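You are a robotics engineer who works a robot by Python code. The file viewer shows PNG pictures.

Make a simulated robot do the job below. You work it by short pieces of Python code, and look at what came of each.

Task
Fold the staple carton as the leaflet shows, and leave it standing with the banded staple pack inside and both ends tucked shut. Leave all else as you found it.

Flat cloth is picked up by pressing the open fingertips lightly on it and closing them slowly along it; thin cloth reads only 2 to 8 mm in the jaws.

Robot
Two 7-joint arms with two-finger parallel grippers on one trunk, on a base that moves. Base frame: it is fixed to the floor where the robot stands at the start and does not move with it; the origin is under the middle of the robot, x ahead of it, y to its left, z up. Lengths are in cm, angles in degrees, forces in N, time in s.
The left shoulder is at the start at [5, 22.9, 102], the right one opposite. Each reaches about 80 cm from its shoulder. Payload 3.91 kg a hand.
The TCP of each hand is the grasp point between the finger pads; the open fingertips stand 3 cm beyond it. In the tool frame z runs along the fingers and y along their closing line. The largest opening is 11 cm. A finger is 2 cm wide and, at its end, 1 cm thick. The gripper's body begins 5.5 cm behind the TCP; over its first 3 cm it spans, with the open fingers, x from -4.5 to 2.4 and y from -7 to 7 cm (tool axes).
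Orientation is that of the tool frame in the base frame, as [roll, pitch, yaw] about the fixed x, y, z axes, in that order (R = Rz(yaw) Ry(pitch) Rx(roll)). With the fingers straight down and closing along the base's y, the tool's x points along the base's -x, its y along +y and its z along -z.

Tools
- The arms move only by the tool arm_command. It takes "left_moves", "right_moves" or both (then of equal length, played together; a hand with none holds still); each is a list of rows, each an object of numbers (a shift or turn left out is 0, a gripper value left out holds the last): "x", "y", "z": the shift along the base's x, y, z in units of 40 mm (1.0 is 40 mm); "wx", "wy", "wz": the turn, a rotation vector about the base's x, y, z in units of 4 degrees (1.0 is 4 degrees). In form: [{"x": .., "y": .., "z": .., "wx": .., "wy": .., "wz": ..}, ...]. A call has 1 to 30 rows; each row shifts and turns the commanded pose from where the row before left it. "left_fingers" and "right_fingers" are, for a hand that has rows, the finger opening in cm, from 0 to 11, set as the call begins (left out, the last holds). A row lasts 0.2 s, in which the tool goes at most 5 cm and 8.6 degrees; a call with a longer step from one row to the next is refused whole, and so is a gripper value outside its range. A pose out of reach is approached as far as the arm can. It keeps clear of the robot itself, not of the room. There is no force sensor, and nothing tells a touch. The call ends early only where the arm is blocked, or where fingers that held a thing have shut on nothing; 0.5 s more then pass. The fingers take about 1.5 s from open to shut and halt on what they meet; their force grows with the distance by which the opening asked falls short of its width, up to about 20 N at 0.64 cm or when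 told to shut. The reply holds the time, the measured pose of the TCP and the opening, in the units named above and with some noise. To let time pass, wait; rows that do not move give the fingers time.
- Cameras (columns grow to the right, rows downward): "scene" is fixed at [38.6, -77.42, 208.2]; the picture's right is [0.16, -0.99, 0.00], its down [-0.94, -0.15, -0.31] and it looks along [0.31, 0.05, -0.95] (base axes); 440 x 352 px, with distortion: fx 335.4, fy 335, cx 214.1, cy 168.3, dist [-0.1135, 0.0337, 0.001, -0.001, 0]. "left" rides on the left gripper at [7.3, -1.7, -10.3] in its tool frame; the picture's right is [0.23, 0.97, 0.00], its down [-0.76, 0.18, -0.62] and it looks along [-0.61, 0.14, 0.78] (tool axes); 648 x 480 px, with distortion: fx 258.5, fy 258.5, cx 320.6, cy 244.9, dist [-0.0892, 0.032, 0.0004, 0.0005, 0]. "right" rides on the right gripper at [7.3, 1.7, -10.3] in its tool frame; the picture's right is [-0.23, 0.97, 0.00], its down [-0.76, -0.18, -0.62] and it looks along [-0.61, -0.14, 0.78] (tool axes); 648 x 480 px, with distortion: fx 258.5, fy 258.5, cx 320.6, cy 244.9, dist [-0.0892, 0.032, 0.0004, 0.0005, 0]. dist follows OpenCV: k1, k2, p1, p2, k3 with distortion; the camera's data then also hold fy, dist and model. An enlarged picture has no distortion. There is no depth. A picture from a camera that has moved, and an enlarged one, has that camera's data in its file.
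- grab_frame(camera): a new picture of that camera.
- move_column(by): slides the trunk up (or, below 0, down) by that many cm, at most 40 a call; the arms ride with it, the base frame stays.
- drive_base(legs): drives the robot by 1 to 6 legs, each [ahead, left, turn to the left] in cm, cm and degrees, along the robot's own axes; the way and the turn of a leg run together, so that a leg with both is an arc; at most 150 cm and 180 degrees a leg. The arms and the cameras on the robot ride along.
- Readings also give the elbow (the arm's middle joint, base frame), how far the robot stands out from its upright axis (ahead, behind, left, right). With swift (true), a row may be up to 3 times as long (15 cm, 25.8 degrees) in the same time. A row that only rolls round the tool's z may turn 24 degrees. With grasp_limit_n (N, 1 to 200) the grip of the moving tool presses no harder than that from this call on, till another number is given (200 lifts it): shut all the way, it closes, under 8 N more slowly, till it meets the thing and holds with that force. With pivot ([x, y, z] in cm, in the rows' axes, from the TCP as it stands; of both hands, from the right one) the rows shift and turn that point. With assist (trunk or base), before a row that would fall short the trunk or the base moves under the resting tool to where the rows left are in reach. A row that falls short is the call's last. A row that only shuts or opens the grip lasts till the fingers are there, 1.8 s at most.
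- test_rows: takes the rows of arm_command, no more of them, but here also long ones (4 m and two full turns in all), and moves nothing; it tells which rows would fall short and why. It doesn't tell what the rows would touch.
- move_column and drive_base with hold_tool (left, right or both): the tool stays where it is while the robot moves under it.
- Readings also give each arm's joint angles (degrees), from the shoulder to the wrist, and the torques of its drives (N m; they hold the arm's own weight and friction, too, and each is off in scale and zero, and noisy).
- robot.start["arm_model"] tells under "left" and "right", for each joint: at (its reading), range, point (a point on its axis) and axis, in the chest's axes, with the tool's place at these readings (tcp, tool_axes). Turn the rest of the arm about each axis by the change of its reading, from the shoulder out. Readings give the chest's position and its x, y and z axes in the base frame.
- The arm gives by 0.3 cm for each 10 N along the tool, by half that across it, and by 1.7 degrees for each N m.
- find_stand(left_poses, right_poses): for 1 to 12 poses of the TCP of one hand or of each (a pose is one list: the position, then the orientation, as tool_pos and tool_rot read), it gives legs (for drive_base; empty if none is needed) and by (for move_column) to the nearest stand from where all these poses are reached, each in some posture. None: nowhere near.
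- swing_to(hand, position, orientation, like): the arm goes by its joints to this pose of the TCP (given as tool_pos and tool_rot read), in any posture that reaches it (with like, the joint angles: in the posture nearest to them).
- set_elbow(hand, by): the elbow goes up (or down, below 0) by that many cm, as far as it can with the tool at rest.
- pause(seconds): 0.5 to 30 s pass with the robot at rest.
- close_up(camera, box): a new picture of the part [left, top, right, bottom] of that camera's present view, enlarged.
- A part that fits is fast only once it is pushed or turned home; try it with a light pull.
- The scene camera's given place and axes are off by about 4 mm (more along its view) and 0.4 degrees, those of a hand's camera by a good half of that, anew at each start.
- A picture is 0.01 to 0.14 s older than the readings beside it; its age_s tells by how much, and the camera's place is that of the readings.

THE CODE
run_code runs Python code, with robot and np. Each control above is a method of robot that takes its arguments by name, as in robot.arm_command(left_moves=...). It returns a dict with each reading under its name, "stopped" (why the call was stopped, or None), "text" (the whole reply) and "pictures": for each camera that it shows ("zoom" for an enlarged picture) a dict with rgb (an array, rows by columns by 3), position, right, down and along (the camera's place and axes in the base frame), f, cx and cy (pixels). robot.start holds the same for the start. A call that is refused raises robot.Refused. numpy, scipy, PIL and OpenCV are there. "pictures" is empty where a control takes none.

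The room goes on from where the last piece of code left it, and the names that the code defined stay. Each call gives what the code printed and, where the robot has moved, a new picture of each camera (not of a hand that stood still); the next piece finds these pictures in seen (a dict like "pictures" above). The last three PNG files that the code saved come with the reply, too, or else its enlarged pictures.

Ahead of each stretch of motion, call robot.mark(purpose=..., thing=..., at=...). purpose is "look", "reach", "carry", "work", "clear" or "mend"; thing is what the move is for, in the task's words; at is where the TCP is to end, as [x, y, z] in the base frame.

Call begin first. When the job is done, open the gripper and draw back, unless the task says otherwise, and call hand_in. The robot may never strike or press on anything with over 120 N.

Request:
begin()

```text
The code runs in /workdir/runs/start0.
clock: 0.0
left_tool_pos: [47.54, 6.49, 101.8]
left_tool_rot: [180.0, 0.0, -179.9]
left_grip_width: 11.0
left_joint angles: [100.7, 17.5, -70.0, 79.7, -83.4, 114.4, -114.6]
left_joint torques: [14.73, -0.74, 5.32, 1.64, 0.02, 0.2, 0.02]
left_elbow: [34.59, 30.45, 108.47]
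right_tool_pos: [34.93, -22.74, 95.27]
right_tool_rot: [-180.0, 0.0, -179.9]
right_grip_width: 10.98
right_joint angles: [83.9, 55.4, -56.8, 123.7, -76.5, 115.2, -109.7]
right_joint torques: [9.25, 0.57, 5.5, -2.27, 0.03, 0.0, -0.11]
right_elbow: [24.03, -47.4, 100.85]
trunk travel left (down, up): [-24.0, 26.3]
robot x, y, heading: [0.34, -0.18, 0.0]
stands out: [52.1, 29.5, 37.4, 54.4]
chest position: [0.03, -0.04, 101.91]
chest axes: [[1.0, 0.0, 0.0], [0.0, 1.0, 0.0], [0.0, 0.0, 1.0]]
at 0 s; pictures: scene, right, left
```

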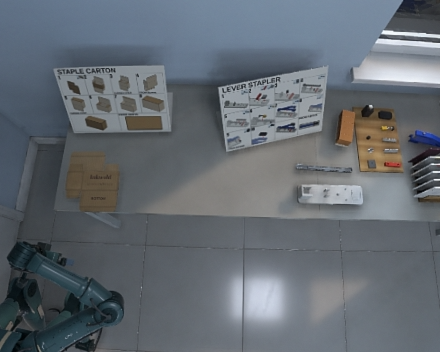

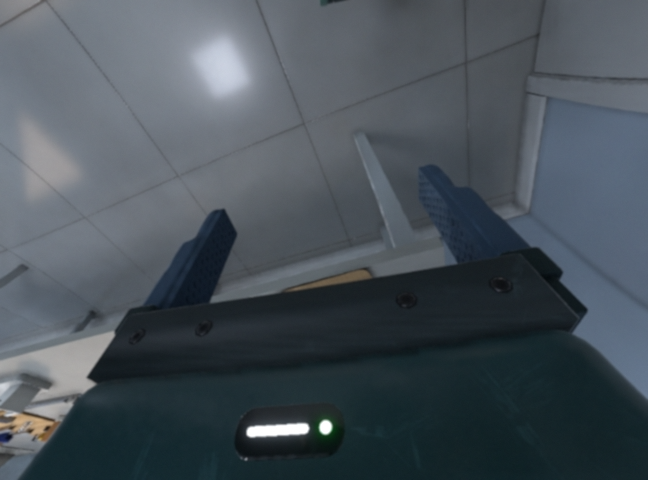

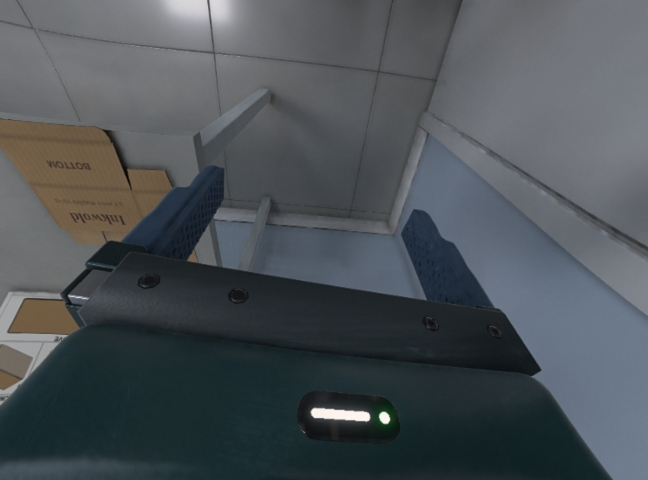

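```python
from PIL import Image
import cv2
def save(p,name):
    Image.fromarray(np.asarray(p['rgb']).astype(np.uint8)).save(name)
r=robot.close_up(camera='scene',box=[45,55,180,145])
print(r['text']); z=r['pictures']['zoom']; print({k:v for k,v in z.items() if k!='rgb'}, z['rgb'].shape)
save(z,'a.png')
r=robot.close_up(camera='scene',box=[50,140,140,225]); save(r['pictures']['zoom'],'b.png')
r=robot.close_up(camera='scene',box=[280,90,440,225]); save(r['pictures']['zoom'],'c.png')
print(robot.start.keys()); print(robot.start['arm_model'])
```

```text
3.10 times; it has an f, cx and cy of its own
{'position': array([ 38.6 , -77.42, 208.2 ]), 'right': array([ 0.161, -0.987,  0.   ]), 'down': array([-0.9372, -0.1529, -0.3134]), 'along': array([ 0.3093,  0.0505, -0.9496]), 'f': 1040.5, 'cx': 545.9, 'cy': 394.9, 'age_s': 0.068} (351, 440, 3)
dict_keys(['stopped', 'text', 'clock', 'left_tool_pos', 'left_tool_rot', 'left_grip_width', 'left_joint angles', 'left_joint torques', 'left_elbow', 'right_tool_pos', 'right_tool_rot', 'right_grip_width', 'right_joint angles', 'right_joint torques', 'right_elbow', 'trunk travel left (down, up)', 'robot x, y, heading', 'stands out', 'chest position', 'chest axes', 'pictures', 'arm_model'])
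{'left': {'at': [100.68, 17.5, -70.04, 79.66, -83.41, 114.41, -114.59], 'range': [[-66.0, 170.0], [-23.0, 147.0], [-147.0, 147.0], [2.0, 144.0], [-164.0, 164.0], [-115.0, 115.0], [-172.0, 172.0]], 'point': [[5.0, 16.46, 0.0], [5.0, 22.9, 0.0], [13.72, 25.7, 1.64], [34.48, 30.43, 6.26], [39.89, 23.39, 10.43], [47.62, 6.5, 18.86], [47.62, 6.5, 13.36]], 'axis': [[0.0, -1.0, 0.0], [-0.1854, 0.0, 0.9827], [-0.9372, -0.3006, -0.1768], [0.2751, -0.3256, -0.9046], [-0.3791, 0.828, -0.4133], [0.9093, 0.4162, -0.0001], [0.0001, 0.0, 1.0]], 'slides': [False, False, False, False, False, False, False], 'tcp': [47.62, 6.5, -0.14], 'tool_axes': [[-1.0, -0.0001, 0.0001], [-0.0001, 1.0, 0.0], [-0.0001, 0.0, -1.0]]}, 'right': {'at': [83.89, 55.35, -56.84, 123.71, -76.53, 115.16, -109.66], 'range': [[-66.0, 170.0], [-23.0, 147.0], [-147.0, 147.0], [2.0, 144.0], [-164.0, 164.0], [-115.0, 115.0], [-172.0, 172.0]], 'point': [[5.0, -16.46, 0.0], [5.0, -22.9, 0.0], [10.26, -30.55, -0.56], [24.01, -47.45, -0.93], [28.7, -40.11, 3.57], [34.91, -22.72, 12.24], [34.91, -22.72, 6.74]], 'axis': [[0.0, -1.0, 0.0], [-0.1064, 0.0, -0.9943], [0.5653, -0.8226, -0.0605], [-0.3584, -0.311, 0.8802], [0.3043, 0.8525, 0.4251], [-0.9418, 0.3362, 0.0], [0.0, 0.0, -1.0]], 'slides': [False, False, False, False, False, False, False], 'tcp': [34.91, -22.72, -6.76], 'tool_axes': [[-1.0, -0.0001, 0.0], [-0.0001, 1.0, 0.0], [0.0, 0.0, -1.0]]}}
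at 0 s; pictures: a.png, b.png, c.png
```

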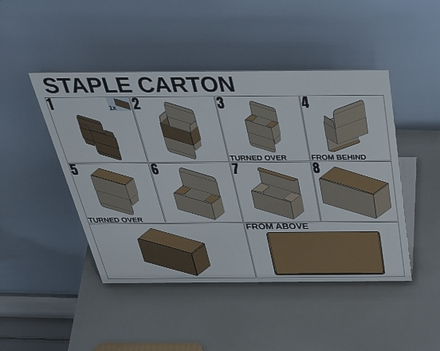

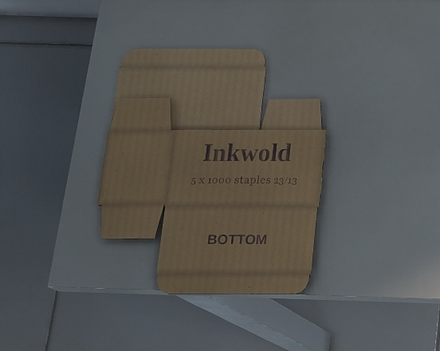

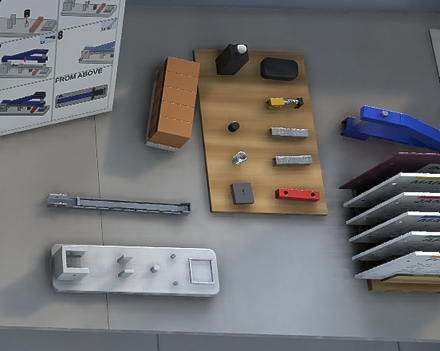

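```python
def zoom(cam,box,name=None,scale=2):
    r=robot.close_up(camera=cam,box=box); z=r['pictures']['zoom']
    if name:
        im=Image.fromarray(z['rgb']); im=im.resize((int(im.width*scale),int(im.height*scale)),Image.LANCZOS); im.save(name)
    return z
zoom('scene',[55,68,115,116],'a.png',2.5)
zoom('scene',[108,68,168,116],'b.png',2.5)
zoom('scene',[320,100,380,152],'c.png',2.5)
```

```text
at 0 s; pictures: a.png, b.png, c.png
```

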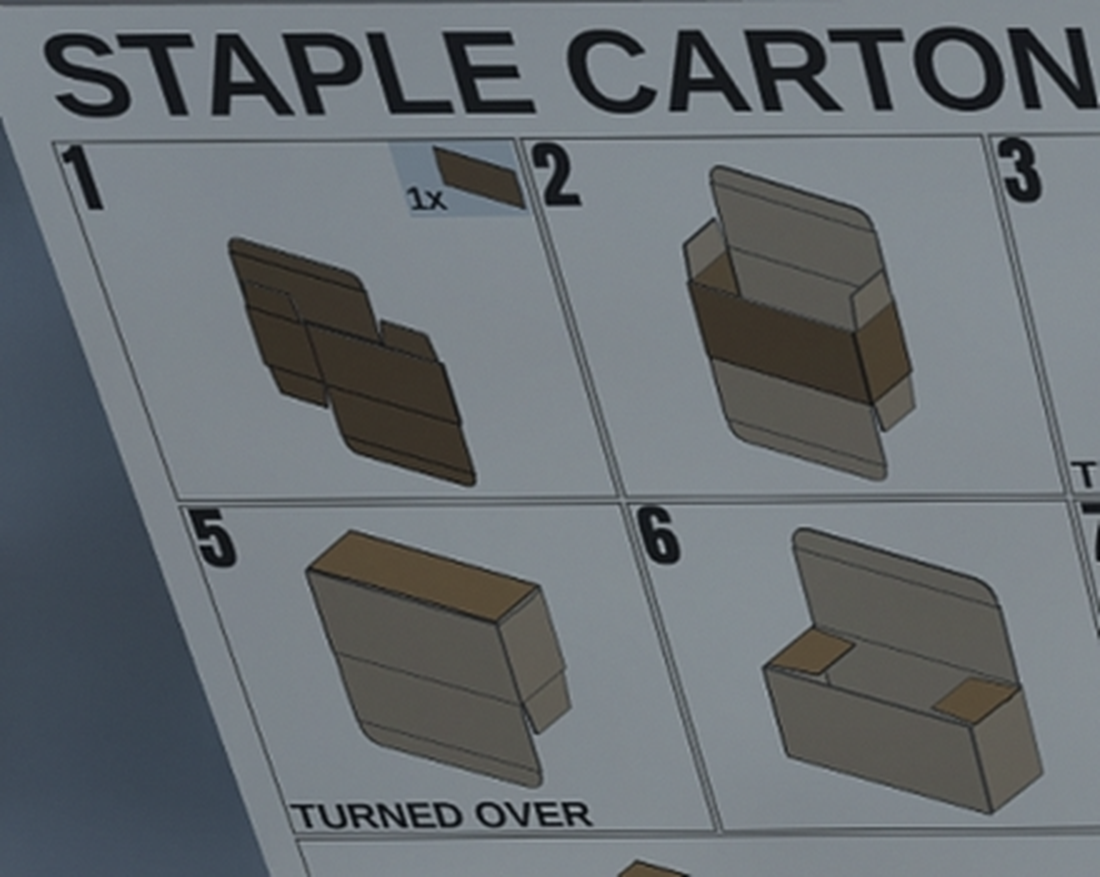

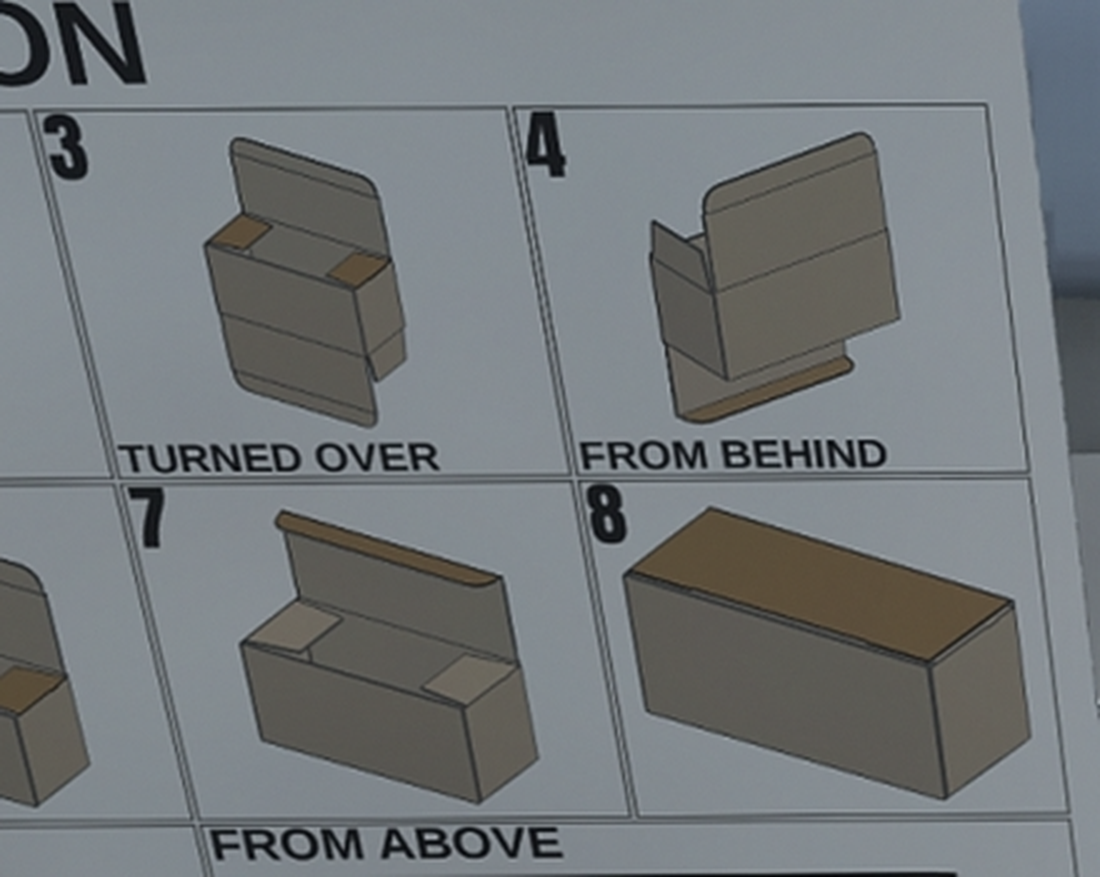

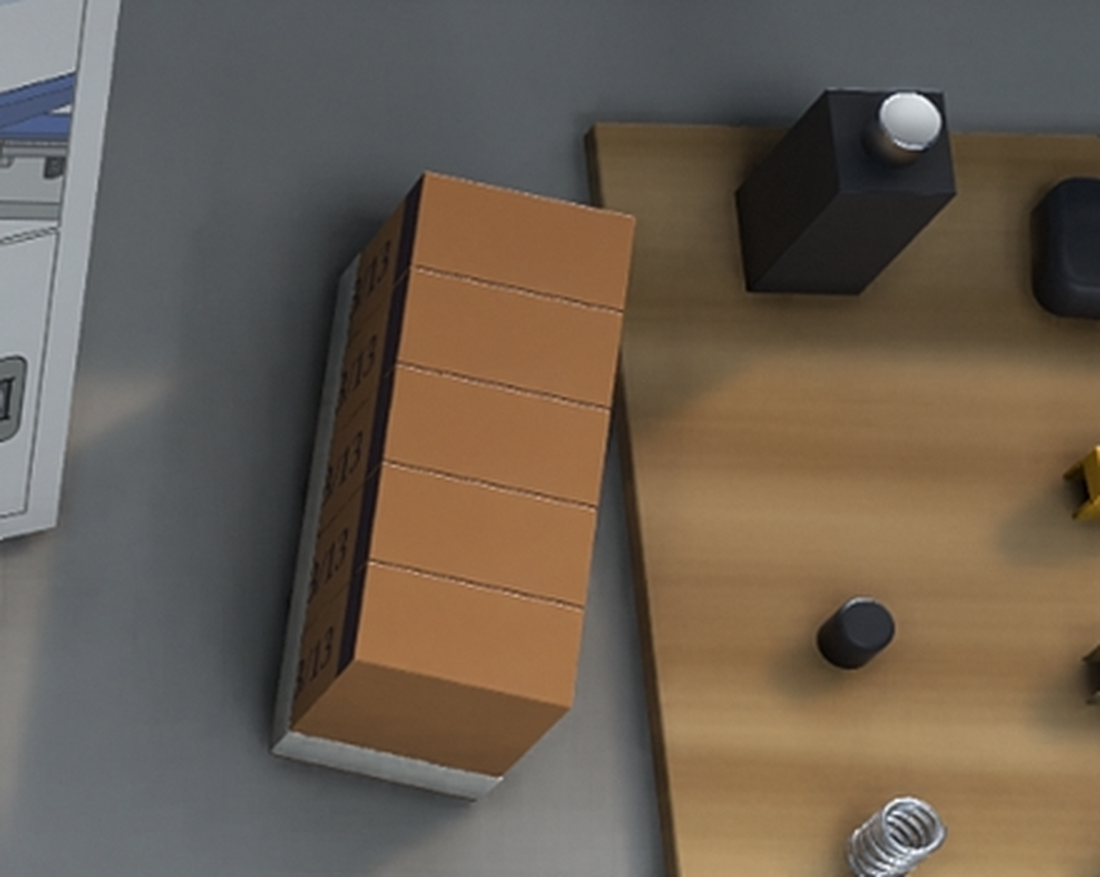

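```python
zs=zoom('scene',[58,146,128,218],'a.png',2.5)
zl=zoom('left',[0,100,200,260],'b.png',2)
print({k:v for k,v in zs.items() if k!='rgb'}, zs['rgb'].shape)
print({k:v for k,v in zl.items() if k!='rgb'}, zl['rgb'].shape)
for c in ['scene','left','right']:
    print({k:v for k,v in robot.start['pictures'][c].items() if k!='rgb'})
zoom('scene',[60,108,175,138],'c.png',2.5)
```

```text
{'position': array([ 38.6 , -77.42, 208.2 ]), 'right': array([ 0.161, -0.987,  0.   ]), 'down': array([-0.9372, -0.1529, -0.3134]), 'along': array([ 0.3093,  0.0505, -0.9496]), 'f': 1590.6, 'cx': 805.1, 'cy': 108.9, 'age_s': 0.068} (351, 440, 3)
{'position': array([ 40.32,   4.92, 112.  ]), 'right': array([-2.262e-01,  9.741e-01, -7.000e-04]), 'down': array([0.7618, 0.1774, 0.6231]), 'along': array([ 0.6071,  0.1404, -0.7822]), 'f': 729.1, 'cx': 978.6, 'cy': 436.3, 'age_s': 0.032} (481, 648, 3)
{'position': array([ 38.6 , -77.42, 208.2 ]), 'right': array([ 0.161, -0.987,  0.   ]), 'down': array([-0.9372, -0.1529, -0.3134]), 'along': array([ 0.3093,  0.0505, -0.9496]), 'f': 335.4, 'cx': 214.1, 'cy': 168.3, 'fy': 335.0, 'dist': array([-0.1135,  0.0337,  0.001 , -0.001 ,  0.    ]), 'model': 'radial', 'age_s': 0.068}
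{'position': array([ 40.32,   4.92, 112.  ]), 'right': array([-2.262e-01,  9.741e-01, -7.000e-04]), 'down': array([0.7618, 0.1774, 0.6231]), 'along': array([ 0.6071,  0.1404, -0.7822]), 'f': 258.5, 'cx': 320.6, 'cy': 244.9, 'fy': 258.5, 'dist': array([-0.0892,  0.032 ,  0.0004,  0.0005,  0.    ]), 'model': 'radial', 'age_s': 0.032}
{'position': array([ 27.75, -21.  , 105.43]), 'right': array([ 2.280e-01,  9.737e-01, -3.000e-04]), 'down': array([ 0.7615, -0.1781,  0.6231]), 'along': array([ 0.6067, -0.1421, -0.7822]), 'f': 258.5, 'cx': 320.6, 'cy': 244.9, 'fy': 258.5, 'dist': array([-0.0892,  0.032 ,  0.0004,  0.0005,  0.    ]), 'model': 'radial', 'age_s': 0.053}
at 0 s; pictures: a.png, b.png, c.png
```

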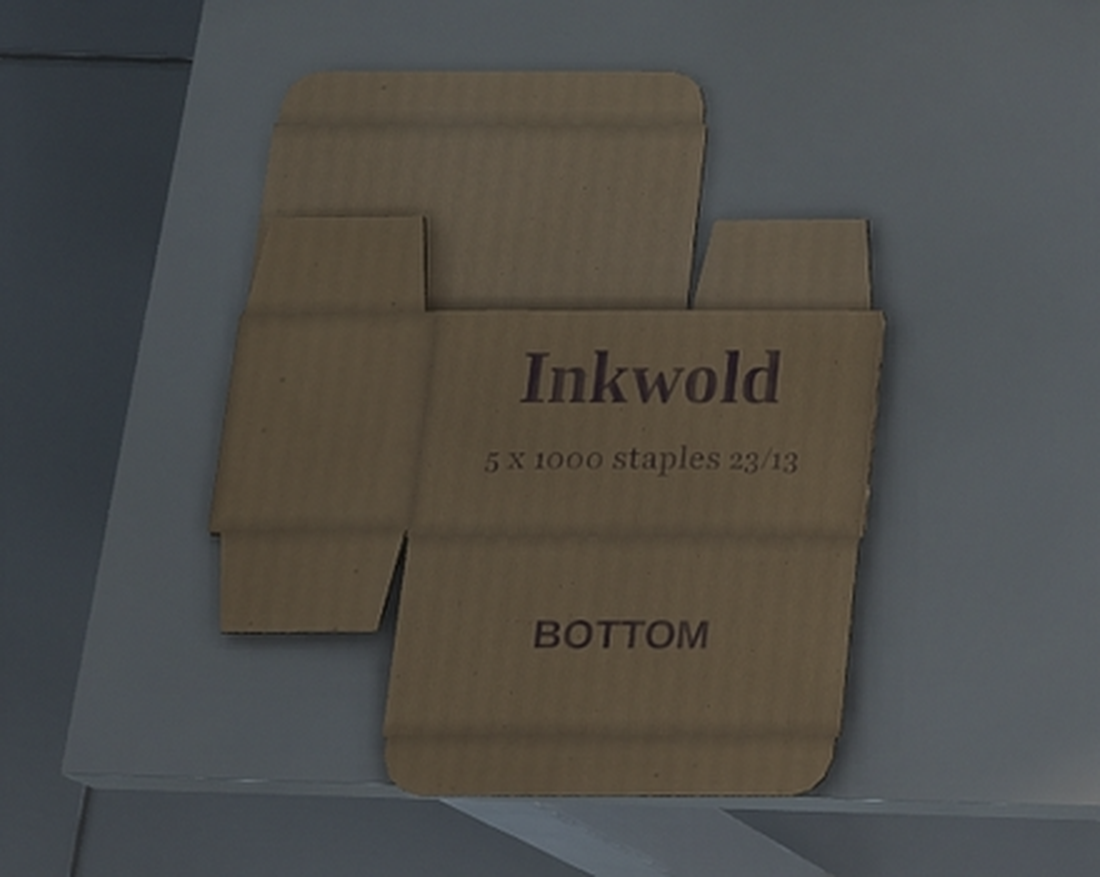

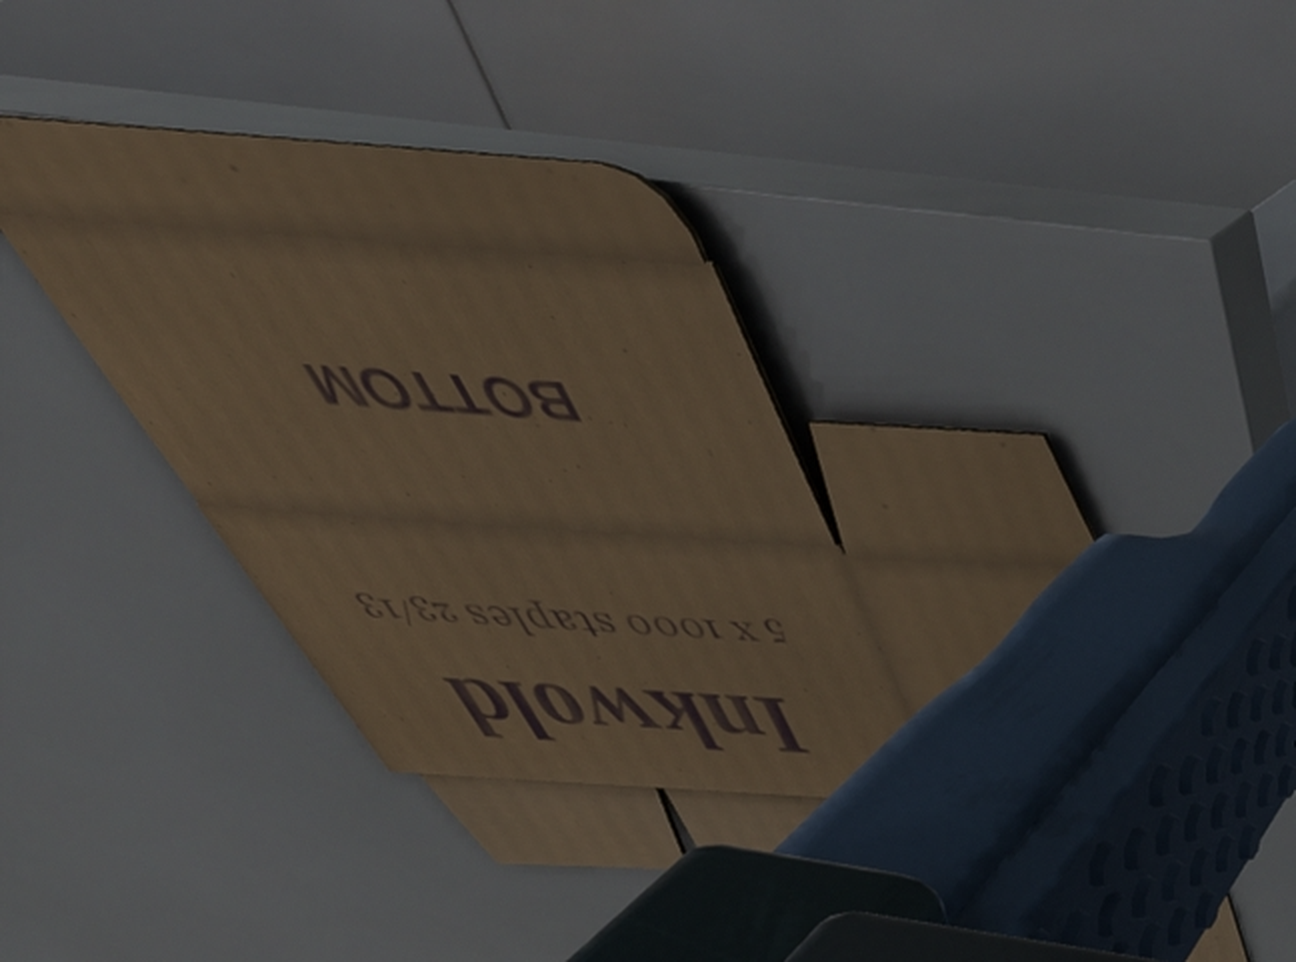

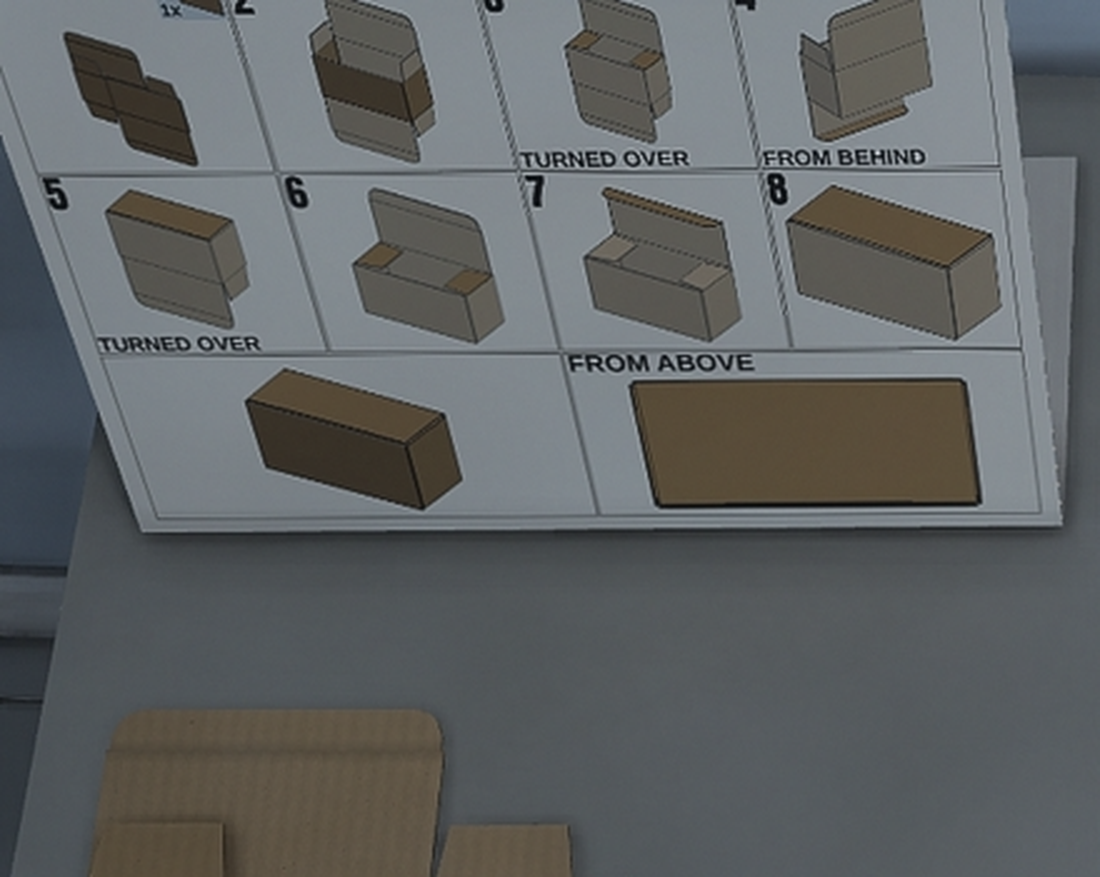

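```python
from scipy.spatial.transform import Rotation as Rot
np.set_printoptions(precision=2,suppress=True,linewidth=150)
def ray(p,u,v,s=1):
    u=(u+0.5)/s-0.5; v=(v+0.5)/s-0.5
    if 'dist' in p and p.get('dist') is not None:
        K=np.array([[p['f'],0,p['cx']],[0,p.get('fy',p['f']),p['cy']],[0,0,1]])
        x,y=cv2.undistortPoints(np.array([[[u,v]]],float),K,np.array(p['dist']))[0,0]
    else:
        x=(u-p['cx'])/p['f']; y=(v-p['cy'])/p['f']
    d=x*np.array(p['right'])+y*np.array(p['down'])+np.array(p['along'])
    return np.array(p['position'],float),d/np.linalg.norm(d)
def onz(p,u,v,z,s=1):
    o,d=ray(p,u,v,s); return o+d*(z-o[2])/d[2]
def onplane(p,u,v,P0,n,s=1):
    o,d=ray(p,u,v,s); n=np.array(n,float); return o+d*((np.array(P0)-o)@n)/(d@n)
def tri(*rays):
    A=np.zeros((3,3));b=np.zeros(3)
    for o,d in rays:
        M=np.eye(3)-np.outer(d,d);A+=M;b+=M@o
    x=np.linalg.solve(A,b)
    return x,[round(float(np.linalg.norm(np.cross(x-o,d))),2) for o,d in rays]
def proj(p,X,s=1):
    X=np.atleast_2d(np.array(X,float))-np.array(p['position'])
    x=X@np.array(p['right']);y=X@np.array(p['down']);z=X@np.array(p['along'])
    x=x/z;y=y/z
    if 'dist' in p and p.get('dist') is not None:
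        k1,k2,p1,p2,k3=p['dist'];r2=x*x+y*y;q=1+k1*r2+k2*r2*r2+k3*r2**3
        x,y=x*q+2*p1*x*y+p2*(r2+2*x*x),y*q+p1*(r2+2*y*y)+2*p2*x*y
    u=p['f']*x+p['cx'];v=p.get('fy',p['f'])*y+p['cy']
    return np.c_[(u+0.5)*s-0.5,(v+0.5)*s-0.5]
pairs={'table corner':((62,772),(1211,239)),'dust corner out':((220,632),(1046,435)),'dust in':((377,630),(810,423)),'notch':((407,532),(842,550)),'tuck L':((384,737),(712,262)),'front top right':((884,311),(393,770)),'dustTR':((867,220),(498,863))}
for k,(a,b) in pairs.items(): print(k,tri(ray(zs,*a,2.5),ray(zl,*b,2)))
```

```text
table corner (array([53.33, -9.33, 77.5 ]), [0.17, 0.17])
dust corner out (array([ 58.7 , -13.35,  78.03]), [0.15, 0.15])
dust in (array([ 59.55, -18.64,  78.28]), [0.18, 0.18])
notch (array([ 62.96, -18.68,  78.27]), [0.2, 0.2])
tuck L (array([ 56.09, -19.88,  78.23]), [0.18, 0.18])
front top right (array([ 73.13, -32.6 ,  78.24]), [0.22, 0.22])
dustTR (array([ 76.31, -31.15,  78.09]), [0.2, 0.2])
at 0 s; pictures: none, as the robot has not moved
```

```python
pts={'top tuck far L':(300,73),'top tuck far R':(690,73),'top crease L':(274,125),'top crease R':(707,128),'dust TL far L':(268,217),'dust TL far R':(424,217),'body TL':(241,316),'body T mid':(426,312),'lid R base':(688,310),'body TR':(884,311),'dustTR l':(714,221),'dustTR r':(867,220),'dustTR base r':(870,310),'body BL':(211,532),'body B mid':(407,532),'body BR':(864,538),'dustBL base':(221,534),'dust BL l':(220,632),'dust BL r':(377,630),'bot crease L':(384,737),'bot crease R':(838,737),'bot end L':(420,794),'bot end R':(795,794),'tab corner':(62,772),'tab edge':(1099,806),'tab left':(205,0)}
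P={k:onz(zs,*v,78.15 if not k.startswith('tab') else 77.6,2.5) for k,v in pts.items()}
o=P['body B mid']; ex=P['body BR']-P['body BL'];ex/=np.linalg.norm(ex); ey=np.cross([0,0,1],ex)
print(ex,ey,np.degrees(np.arctan2(ey[1],ey[0])))
for k,v in P.items(): print(k,v,round((v-o)@ex,2),round((v-o)@ey,2))
zp=zoom('scene',[320,100,380,152])
b=[onz(zp,*q,77.6,2.5) for q in [(272,752),(476,800),(340,272)]]
print(b,np.linalg.norm(b[0]-b[1]),np.linalg.norm(b[0]-b[2]))
for h in [5,5.5,6,6.5,7,7.5]:
    t=[onz(zp,*q,77.6+h,2.5) for q in [(355,660),(571,708),(426,172),(635,216)]]
    print(h,t,np.linalg.norm(t[0]-t[1]),np.linalg.norm(t[0]-t[2]))
S=robot.start['pictures']['scene']
for q in [(72,133),(171,131),(173,92),(226,152),(322,131),(297,184),(297,203),(362,204),(296,165),(439,220),(220,215),(200,88)]: print(q,onz(S,*q,77.6))
Image.fromarray(S['rgb']).resize((1320,1056),Image.LANCZOS).save('a.png')
zoom('left',[100,150,170,200],'b.png',1.5)
zoom('scene',[58,146,93,182],'c.png',2)
```

```text
[ 0.15 -0.99  0.  ] [ 0.99  0.15 -0.  ] 8.722592129549549
top tuck far L [ 78.58 -10.09  78.15] -6.0 16.52
top tuck far R [ 80.78 -23.57  78.15] 7.66 16.64
top crease L [76.56 -9.76 78.15] -6.63 14.57
top crease R [ 78.88 -24.69  78.15] 8.48 14.6
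dust TL far L [ 73.25 -10.56  78.15] -6.34 11.18
dust TL far R [ 74.12 -15.89  78.15] -0.94 11.23
body TL [ 69.63 -10.72  78.15] -6.74 7.58
body T mid [ 70.79 -16.94  78.15] -0.41 7.78
lid R base [ 72.31 -25.8   78.15] 8.58 7.94
body TR [ 73.36 -32.45  78.15] 15.31 7.97
dustTR l [ 75.59 -25.83  78.15] 9.11 11.18
dustTR r [ 76.48 -31.05  78.15] 14.4 11.26
dustTR base r [ 73.32 -31.97  78.15] 14.83 8.0
body BL [ 62.1  -12.    78.15] -6.61 -0.06
body B mid [ 63.16 -18.52  78.15] 0.0 0.0
body BR [ 65.44 -33.78  78.15] 15.43 -0.06
dustBL base [ 62.09 -12.36  78.15] -6.26 -0.13
dust BL l [ 58.82 -13.34  78.15] -5.78 -3.5
dust BL r [ 59.74 -18.5   78.15] -0.54 -3.38
bot crease L [ 56.27 -19.78  78.15] 0.19 -7.01
bot crease R [ 58.69 -34.64  78.15] 15.25 -6.86
bot end L [ 54.61 -21.5   78.15] 1.64 -8.9
bot end R [ 56.61 -33.72  78.15] 14.02 -8.78
tab corner [53.48 -9.32 77.6 ] -10.57 -8.17
tab edge [ 57.92 -43.57  77.6 ] 23.96 -8.99
tab left [80.88 -5.67 77.6 ] -10.02 19.46
[array([ 100.02, -119.44,   77.6 ]), array([  99.52, -124.73,   77.6 ]), array([ 114.28, -120.57,   77.6 ])] 5.3140324673930674 14.309428981295815
5 [array([ 100.52, -119.77,   82.6 ]), array([ 100.07, -125.18,   82.6 ]), array([ 114.65, -120.99,   82.6 ]), array([ 114.24, -126.38,   82.6 ])] 5.426907712068618 14.18824467573769
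5.5 [array([ 100.27, -119.6 ,   83.1 ]), array([  99.83, -124.99,   83.1 ]), array([ 114.35, -120.82,   83.1 ]), array([ 113.94, -126.19,   83.1 ])] 5.405303780093833 14.131762809990342
6 [array([ 100.02, -119.43,   83.6 ]), array([  99.58, -124.8 ,   83.6 ]), array([ 114.05, -120.64,   83.6 ]), array([ 113.64, -125.99,   83.6 ])] 5.383699848119039 14.075280944242968
6.5 [array([  99.78, -119.26,   84.1 ]), array([  99.34, -124.61,   84.1 ]), array([ 113.74, -120.47,   84.1 ]), array([ 113.34, -125.8 ,   84.1 ])] 5.362095916144242 14.018799078495592
7 [array([  99.53, -119.09,   84.6 ]), array([  99.1 , -124.42,   84.6 ]), array([ 113.44, -120.3 ,   84.6 ]), array([ 113.04, -125.6 ,   84.6 ])] 5.340491984169444 13.962317212748246
7.5 [array([  99.28, -118.93,   85.1 ]), array([  98.85, -124.23,   85.1 ]), array([ 113.14, -120.12,   85.1 ]), array([ 112.73, -125.41,   85.1 ])] 5.318888052194662 13.905835347000885
(72, 133) [87.19 -7.01 77.6 ]
(171, 131) [ 94.76 -49.6   77.6 ]
(173, 92) [113.69 -46.55  77.6 ]
(226, 152) [ 89.01 -74.22  77.6 ]
(322, 131) [ 105.43 -113.76   77.6 ]
(297, 184) [  79.93 -104.86   77.6 ]
(297, 203) [  72.05 -105.55   77.6 ]
(362, 204) [  75.77 -132.14   77.6 ]
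(296, 165) [  88.04 -103.75   77.6 ]
(439, 220) [  74.01 -165.23   77.6 ]
(220, 215) [ 62.43 -75.88  77.6 ]
(200, 88) [117.63 -58.12  77.6 ]
at 0 s; pictures: a.png, b.png, c.png
```

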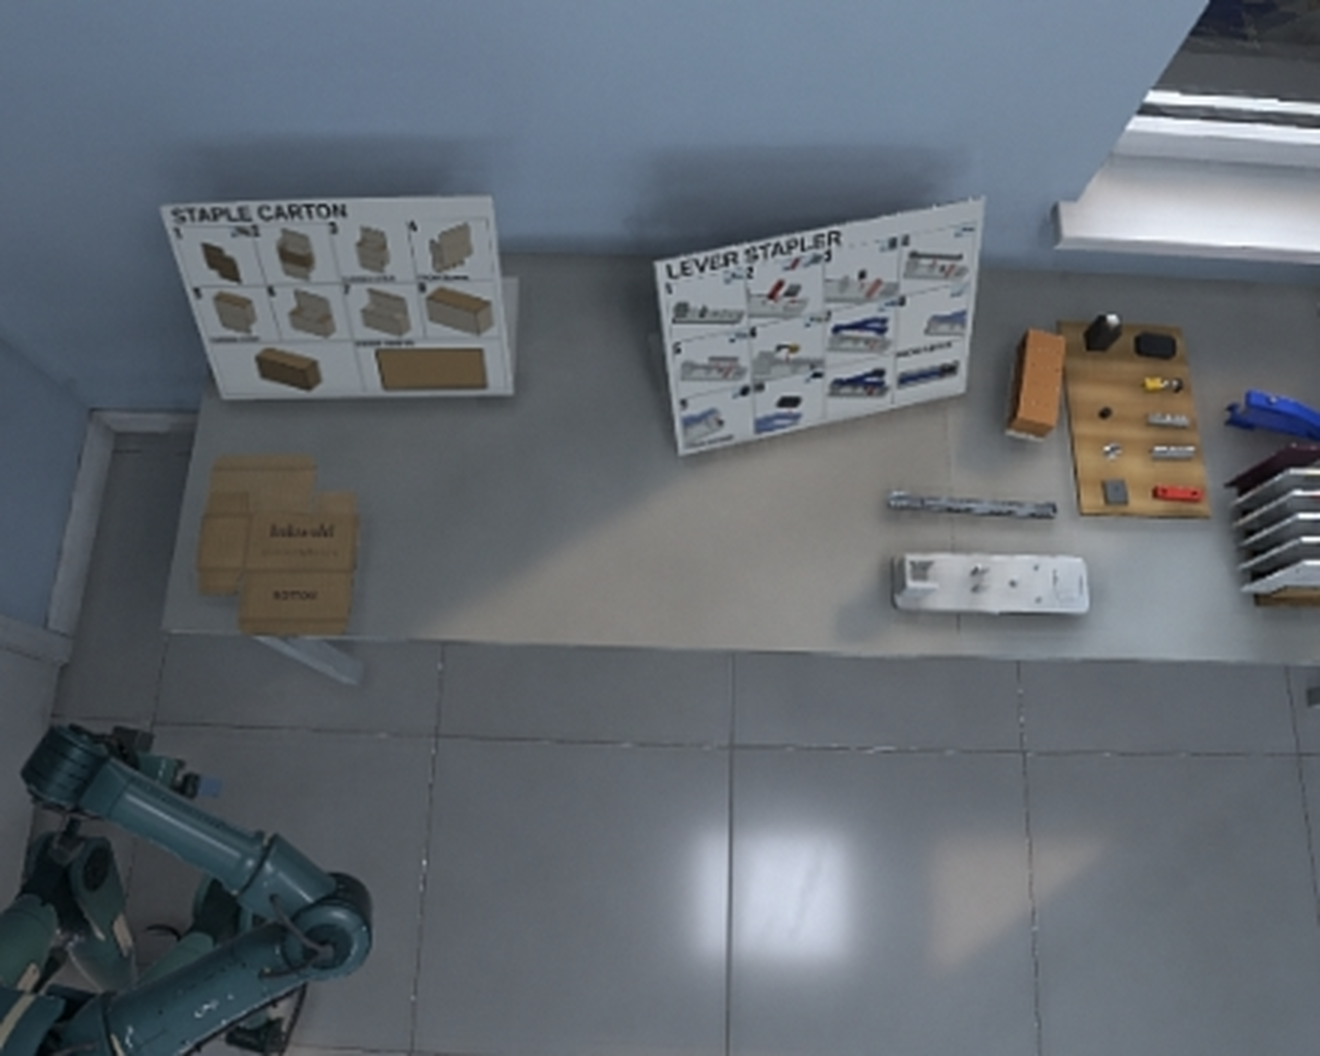

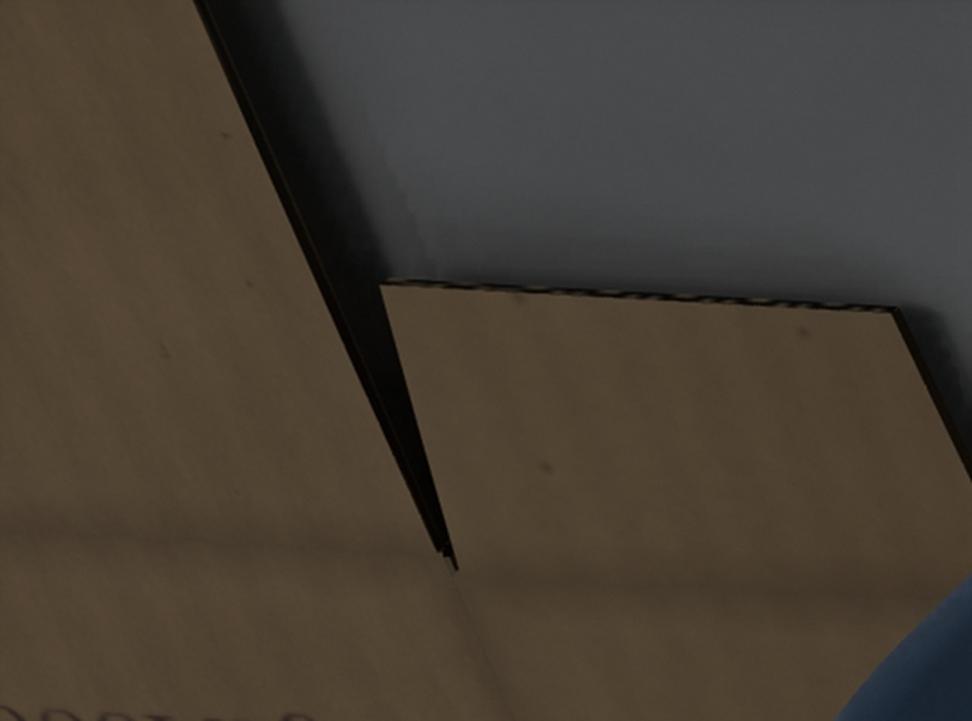

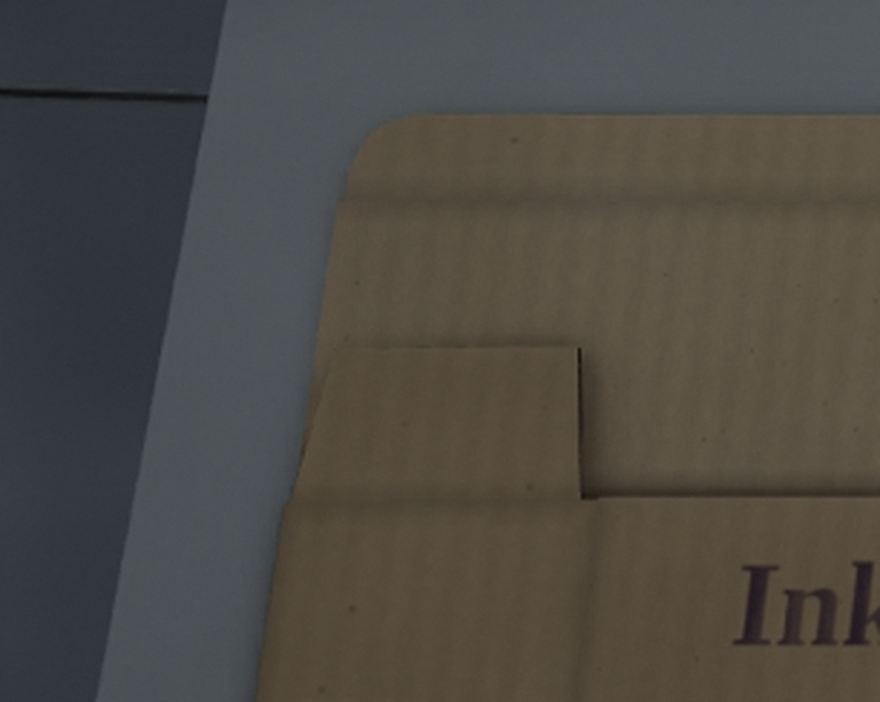

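```python
zf1=zoom('right',[400,150,560,280],'a.png',1.5)
zf2=zoom('right',[120,195,270,320],'b.png',1.5)
zoom('scene',[0,230,140,352],'c.png',2)
TH=np.radians(7.5); O=np.array([53.4,-9.3,0]); RT=Rot.from_euler('z',TH).as_matrix()
def T2B(p): return O+RT@np.array(p,float)
def B2T(p): return RT.T@(np.array(p,float)-O)
for q in [(38,143),(23,220),(64,143),(12,245)]: print(q,B2T(onz(S,*q,0)))
L0=robot.start['pictures']['left']
for q in [(390,232),(420,128),(462,0),(268,95),(266,200)]: print(q,B2T(onz(L0,*q,0)))
print(B2T([0,0,0]))
for k,v in P.items(): print(k,B2T(v))
import os; print(os.cpu_count())
try:
    import matplotlib; print(matplotlib.__version__)
except Exception as e: print(e)
```

```text
(38, 143) [59.88 58.79  0.  ]
(23, 220) [ 6.31 58.44  0.  ]
(64, 143) [60.29 39.96  0.  ]
(12, 245) [-9.88 62.73  0.  ]
(390, 232) [65.26 60.54  0.  ]
(420, 128) [11.77 59.47  0.  ]
(462, 0) [-28.82  60.41   0.  ]
(268, 95) [ 5.8  -3.11  0.  ]
(266, 200) [52.33 -4.95  0.  ]
[-51.73  16.19   0.  ]
top tuck far L [24.86 -4.07 78.15]
top tuck far R [ 25.28 -17.72  78.15]
top crease L [22.9  -3.48 78.15]
top crease R [ 23.25 -18.59  78.15]
dust TL far L [19.51 -3.84 78.15]
dust TL far R [19.68 -9.24 78.15]
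body TL [15.91 -3.52 78.15]
body T mid [16.25 -9.85 78.15]
lid R base [ 16.6  -18.83  78.15]
body TR [ 16.77 -25.56  78.15]
dustTR l [ 19.84 -19.29  78.15]
dustTR r [ 20.04 -24.57  78.15]
dustTR base r [ 16.79 -25.07  78.15]
body BL [ 8.27 -3.81 78.15]
body B mid [  8.48 -10.42  78.15]
body BR [  8.74 -25.85  78.15]
dustBL base [ 8.21 -4.16 78.15]
dust BL l [ 4.85 -4.71 78.15]
dust BL r [ 5.08 -9.95 78.15]
bot crease L [  1.47 -10.76  78.15]
bot crease R [  1.94 -25.81  78.15]
bot end L [ -0.39 -12.25  78.15]
bot end R [ -0.01 -24.63  78.15]
tab corner [ 0.08 -0.03 77.6 ]
tab edge [  0.   -34.57  77.6 ]
tab left [27.71  0.01 77.6 ]
2
No module named 'matplotlib'
at 0 s; pictures: a.png, b.png, c.png
```

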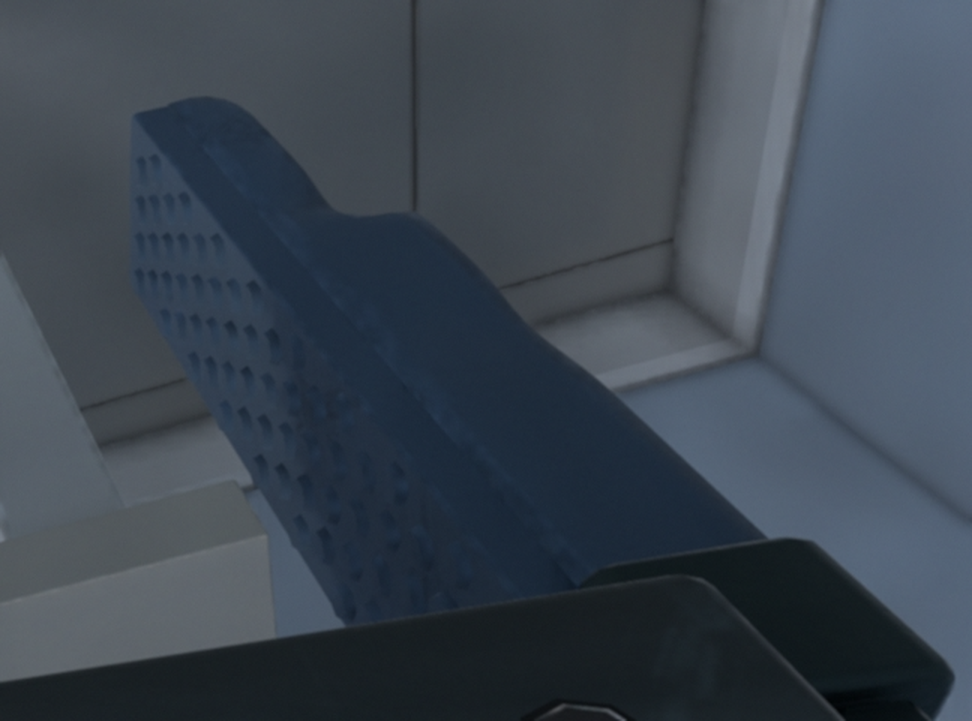

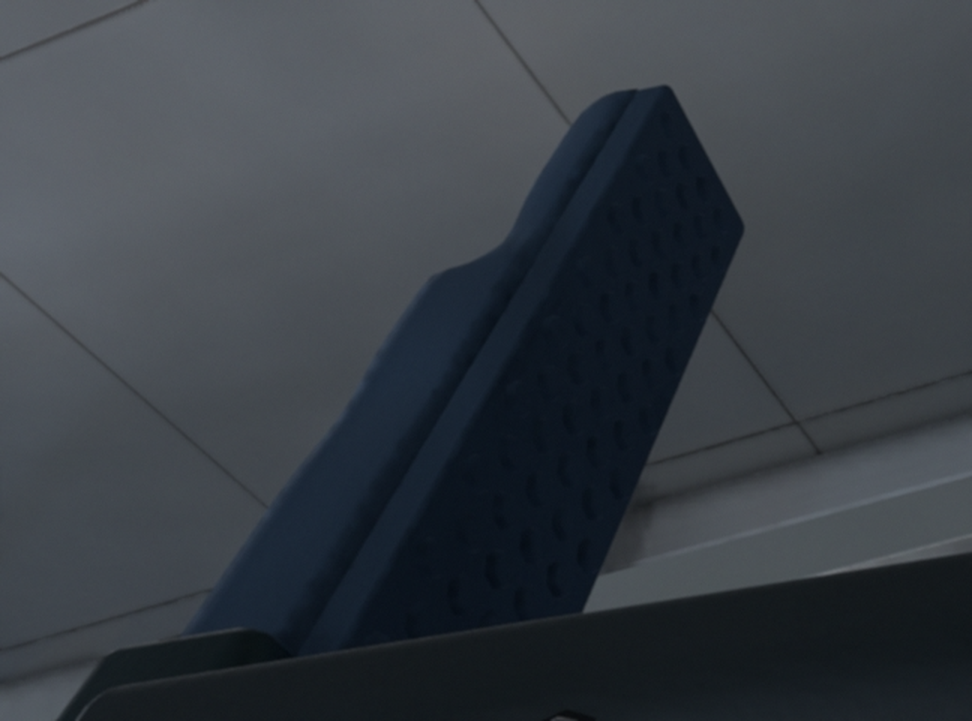

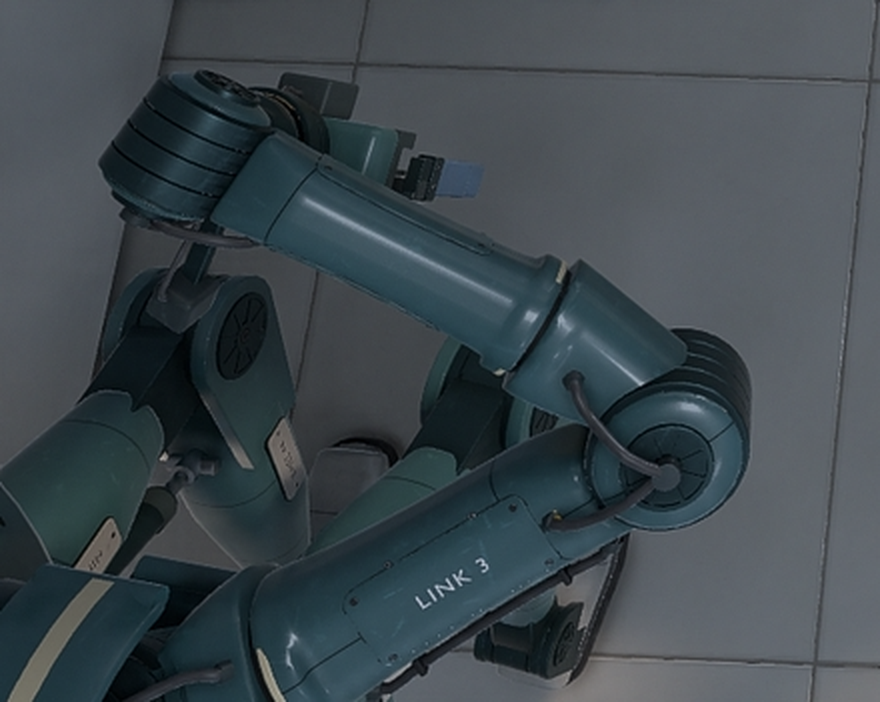

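```python
def RM(rot): return Rot.from_euler('xyz',rot,degrees=True).as_matrix()
def EU(R): return Rot.from_matrix(R).as_euler('xyz',degrees=True)
def RV(ax,deg): 
    ax=np.array(ax,float); return Rot.from_rotvec(ax/np.linalg.norm(ax)*np.radians(deg)).as_matrix()
st=robot.start
Rr=RM(st['right_tool_rot']); pr=np.array(st['right_tool_pos'])
for z,l in [(zf1,[(135,114),(170,104),(210,97),(250,115),(333,208),(370,217),(415,213),(530,325),(765,540),(810,541),(950,675)]),(zf2,[(668,86),(637,91),(595,100),(505,243),(432,277),(330,430),(188,633),(110,652)])]:
    for q in l: print(q,Rr.T@(onplane(z,*q,pr+Rr[:,0]*1.0,Rr[:,0],1.5)-pr))
for z,l,sg in [(zf1,[(135,114),(135,283),(345,622),(500,600)],1),(zf2,[(668,86),(745,228),(583,612),(345,645)],-1)]:
    for q in l: print('pad',q,Rr.T@(onplane(z,*q,pr+Rr[:,1]*5.5*sg,Rr[:,1],1.5)-pr))
AM=st['arm_model']
def fk(h,q,full=False):
    m=AM[h]; R=np.eye(3); t=np.zeros(3); pts=[];axs=[]
    for i in range(7):
        p=np.array(m['point'][i]);a=np.array(m['axis'][i]);a=a/np.linalg.norm(a)
        pts.append(R@p+t);axs.append(R@a)
        th=np.radians(q[i]-m['at'][i]);K=np.array([[0,-a[2],a[1]],[a[2],0,-a[0]],[-a[1],a[0],0]])
        Ri=np.eye(3)+np.sin(th)*K+(1-np.cos(th))*K@K
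        t=t+R@(p-Ri@p);R=R@Ri
    X=R@np.array(m['tcp'])+t; Rt=R@np.array(m['tool_axes']).T
    return (X,Rt,np.array(pts),np.array(axs)) if full else (X,Rt)
def ik(h,X,R,q0,it=60,null=0.3):
    rg=np.array(AM[h]['range']);q=np.array(q0,float);mid=rg.mean(1);hw=(rg[:,1]-rg[:,0])/2
    for k in range(it):
        x,r,p,a=fk(h,q,True)
        e=np.r_[(X-x)/20,Rot.from_matrix(R@r.T).as_rotvec()]
        if np.linalg.norm(e)<1e-3 and k>6: break
        J=np.r_[np.cross(a,x-p).T/20,a.T]
        s=(q-mid)/hw
        W=np.ones(7)
        for _ in range(2):
            Jw=J*W; Ji=Jw.T@np.linalg.inv(Jw@Jw.T+1e-3*np.eye(6))
            dq=Ji@e
            if k<6: dq=dq+W*((np.eye(7)-Ji@Jw)@(-null*s**7))
            bad=(np.abs(s)>0.995)&(dq*s>0)
            if not bad.any(): break
            W[bad]=0
        n=np.abs(dq).max()
        if n>0.2: dq*=0.2/n
        q=np.clip(q+np.degrees(dq),rg[:,0],rg[:,1])
    x,r,p,a=fk(h,q,True)
    return q,np.linalg.norm(X-x),np.degrees(Rot.from_matrix(R@r.T).magnitude()),p[3]
for h in ['left','right']: print(fk(h,[0]*7,True))
```

```text
(135, 114) [1.   5.61 2.85]
(170, 104) [1.   5.96 2.91]
(210, 97) [1.   6.33 2.87]
(250, 115) [1.   6.51 2.3 ]
(333, 208) [1.   6.47 0.31]
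(370, 217) [1.   6.65 0.05]
(415, 213) [ 1.    6.96 -0.03]
(530, 325) [ 1.    6.95 -1.81]
(765, 540) [ 1.    6.99 -4.23]
(810, 541) [ 1.    7.18 -4.29]
(950, 675) [ 1.    7.15 -5.34]
(668, 86) [ 1.   -5.55  2.93]
(637, 91) [ 1.   -5.93  2.97]
(595, 100) [ 1.   -6.42  2.98]
(505, 243) [ 1.   -6.39  0.41]
(432, 277) [ 1.   -6.98  0.07]
(330, 430) [ 1.   -6.95 -1.94]
(188, 633) [ 1.   -6.97 -3.94]
(110, 652) [ 1.   -7.55 -4.  ]
pad (135, 114) [1.17 5.5  2.48]
pad (135, 283) [-0.67  5.5   2.45]
pad (345, 622) [-0.71  5.5  -2.72]
pad (500, 600) [ 1.04  5.5  -4.39]
pad (668, 86) [ 1.05 -5.5   2.84]
pad (745, 228) [-0.85 -5.5   2.84]
pad (583, 612) [-0.89 -5.5  -2.56]
pad (345, 645) [ 1.04 -5.5  -4.33]
(array([  5. ,  22.9, -80. ]), array([[-1., -0.,  0.],
       [-0.,  1., -0.],
       [-0., -0., -1.]]), array([[  5.  ,  16.46,   0.  ],
       [  5.  ,  22.9 ,   0.  ],
       [  5.  ,  22.9 ,  -9.3 ],
       [  7.  ,  22.91, -31.  ],
       [  5.  ,  22.9 , -40.6 ],
       [  5.  ,  22.9 , -61.  ],
       [  5.  ,  22.9 , -66.5 ]]), array([[ 0., -1.,  0.],
       [ 1.,  0.,  0.],
       [-0.,  0.,  1.],
       [ 0., -1.,  0.],
       [-0.,  0.,  1.],
       [-0., -1.,  0.],
       [-0.,  0.,  1.]]))
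(array([  5. , -22.9, -80. ]), array([[-1.,  0., -0.],
       [ 0.,  1.,  0.],
       [ 0.,  0., -1.]]), array([[  5.  , -16.46,   0.  ],
       [  5.  , -22.9 ,   0.  ],
       [  5.  , -22.9 ,  -9.3 ],
       [  7.  , -22.9 , -31.  ],
       [  5.  , -22.9 , -40.6 ],
       [  5.  , -22.9 , -61.  ],
       [  5.  , -22.9 , -66.5 ]]), array([[ 0., -1.,  0.],
       [-1.,  0., -0.],
       [ 0., -0., -1.],
       [-0., -1.,  0.],
       [ 0., -0., -1.],
       [-0., -1., -0.],
       [-0.,  0., -1.]]))
at 0 s; pictures: none, as the robot has not moved
```

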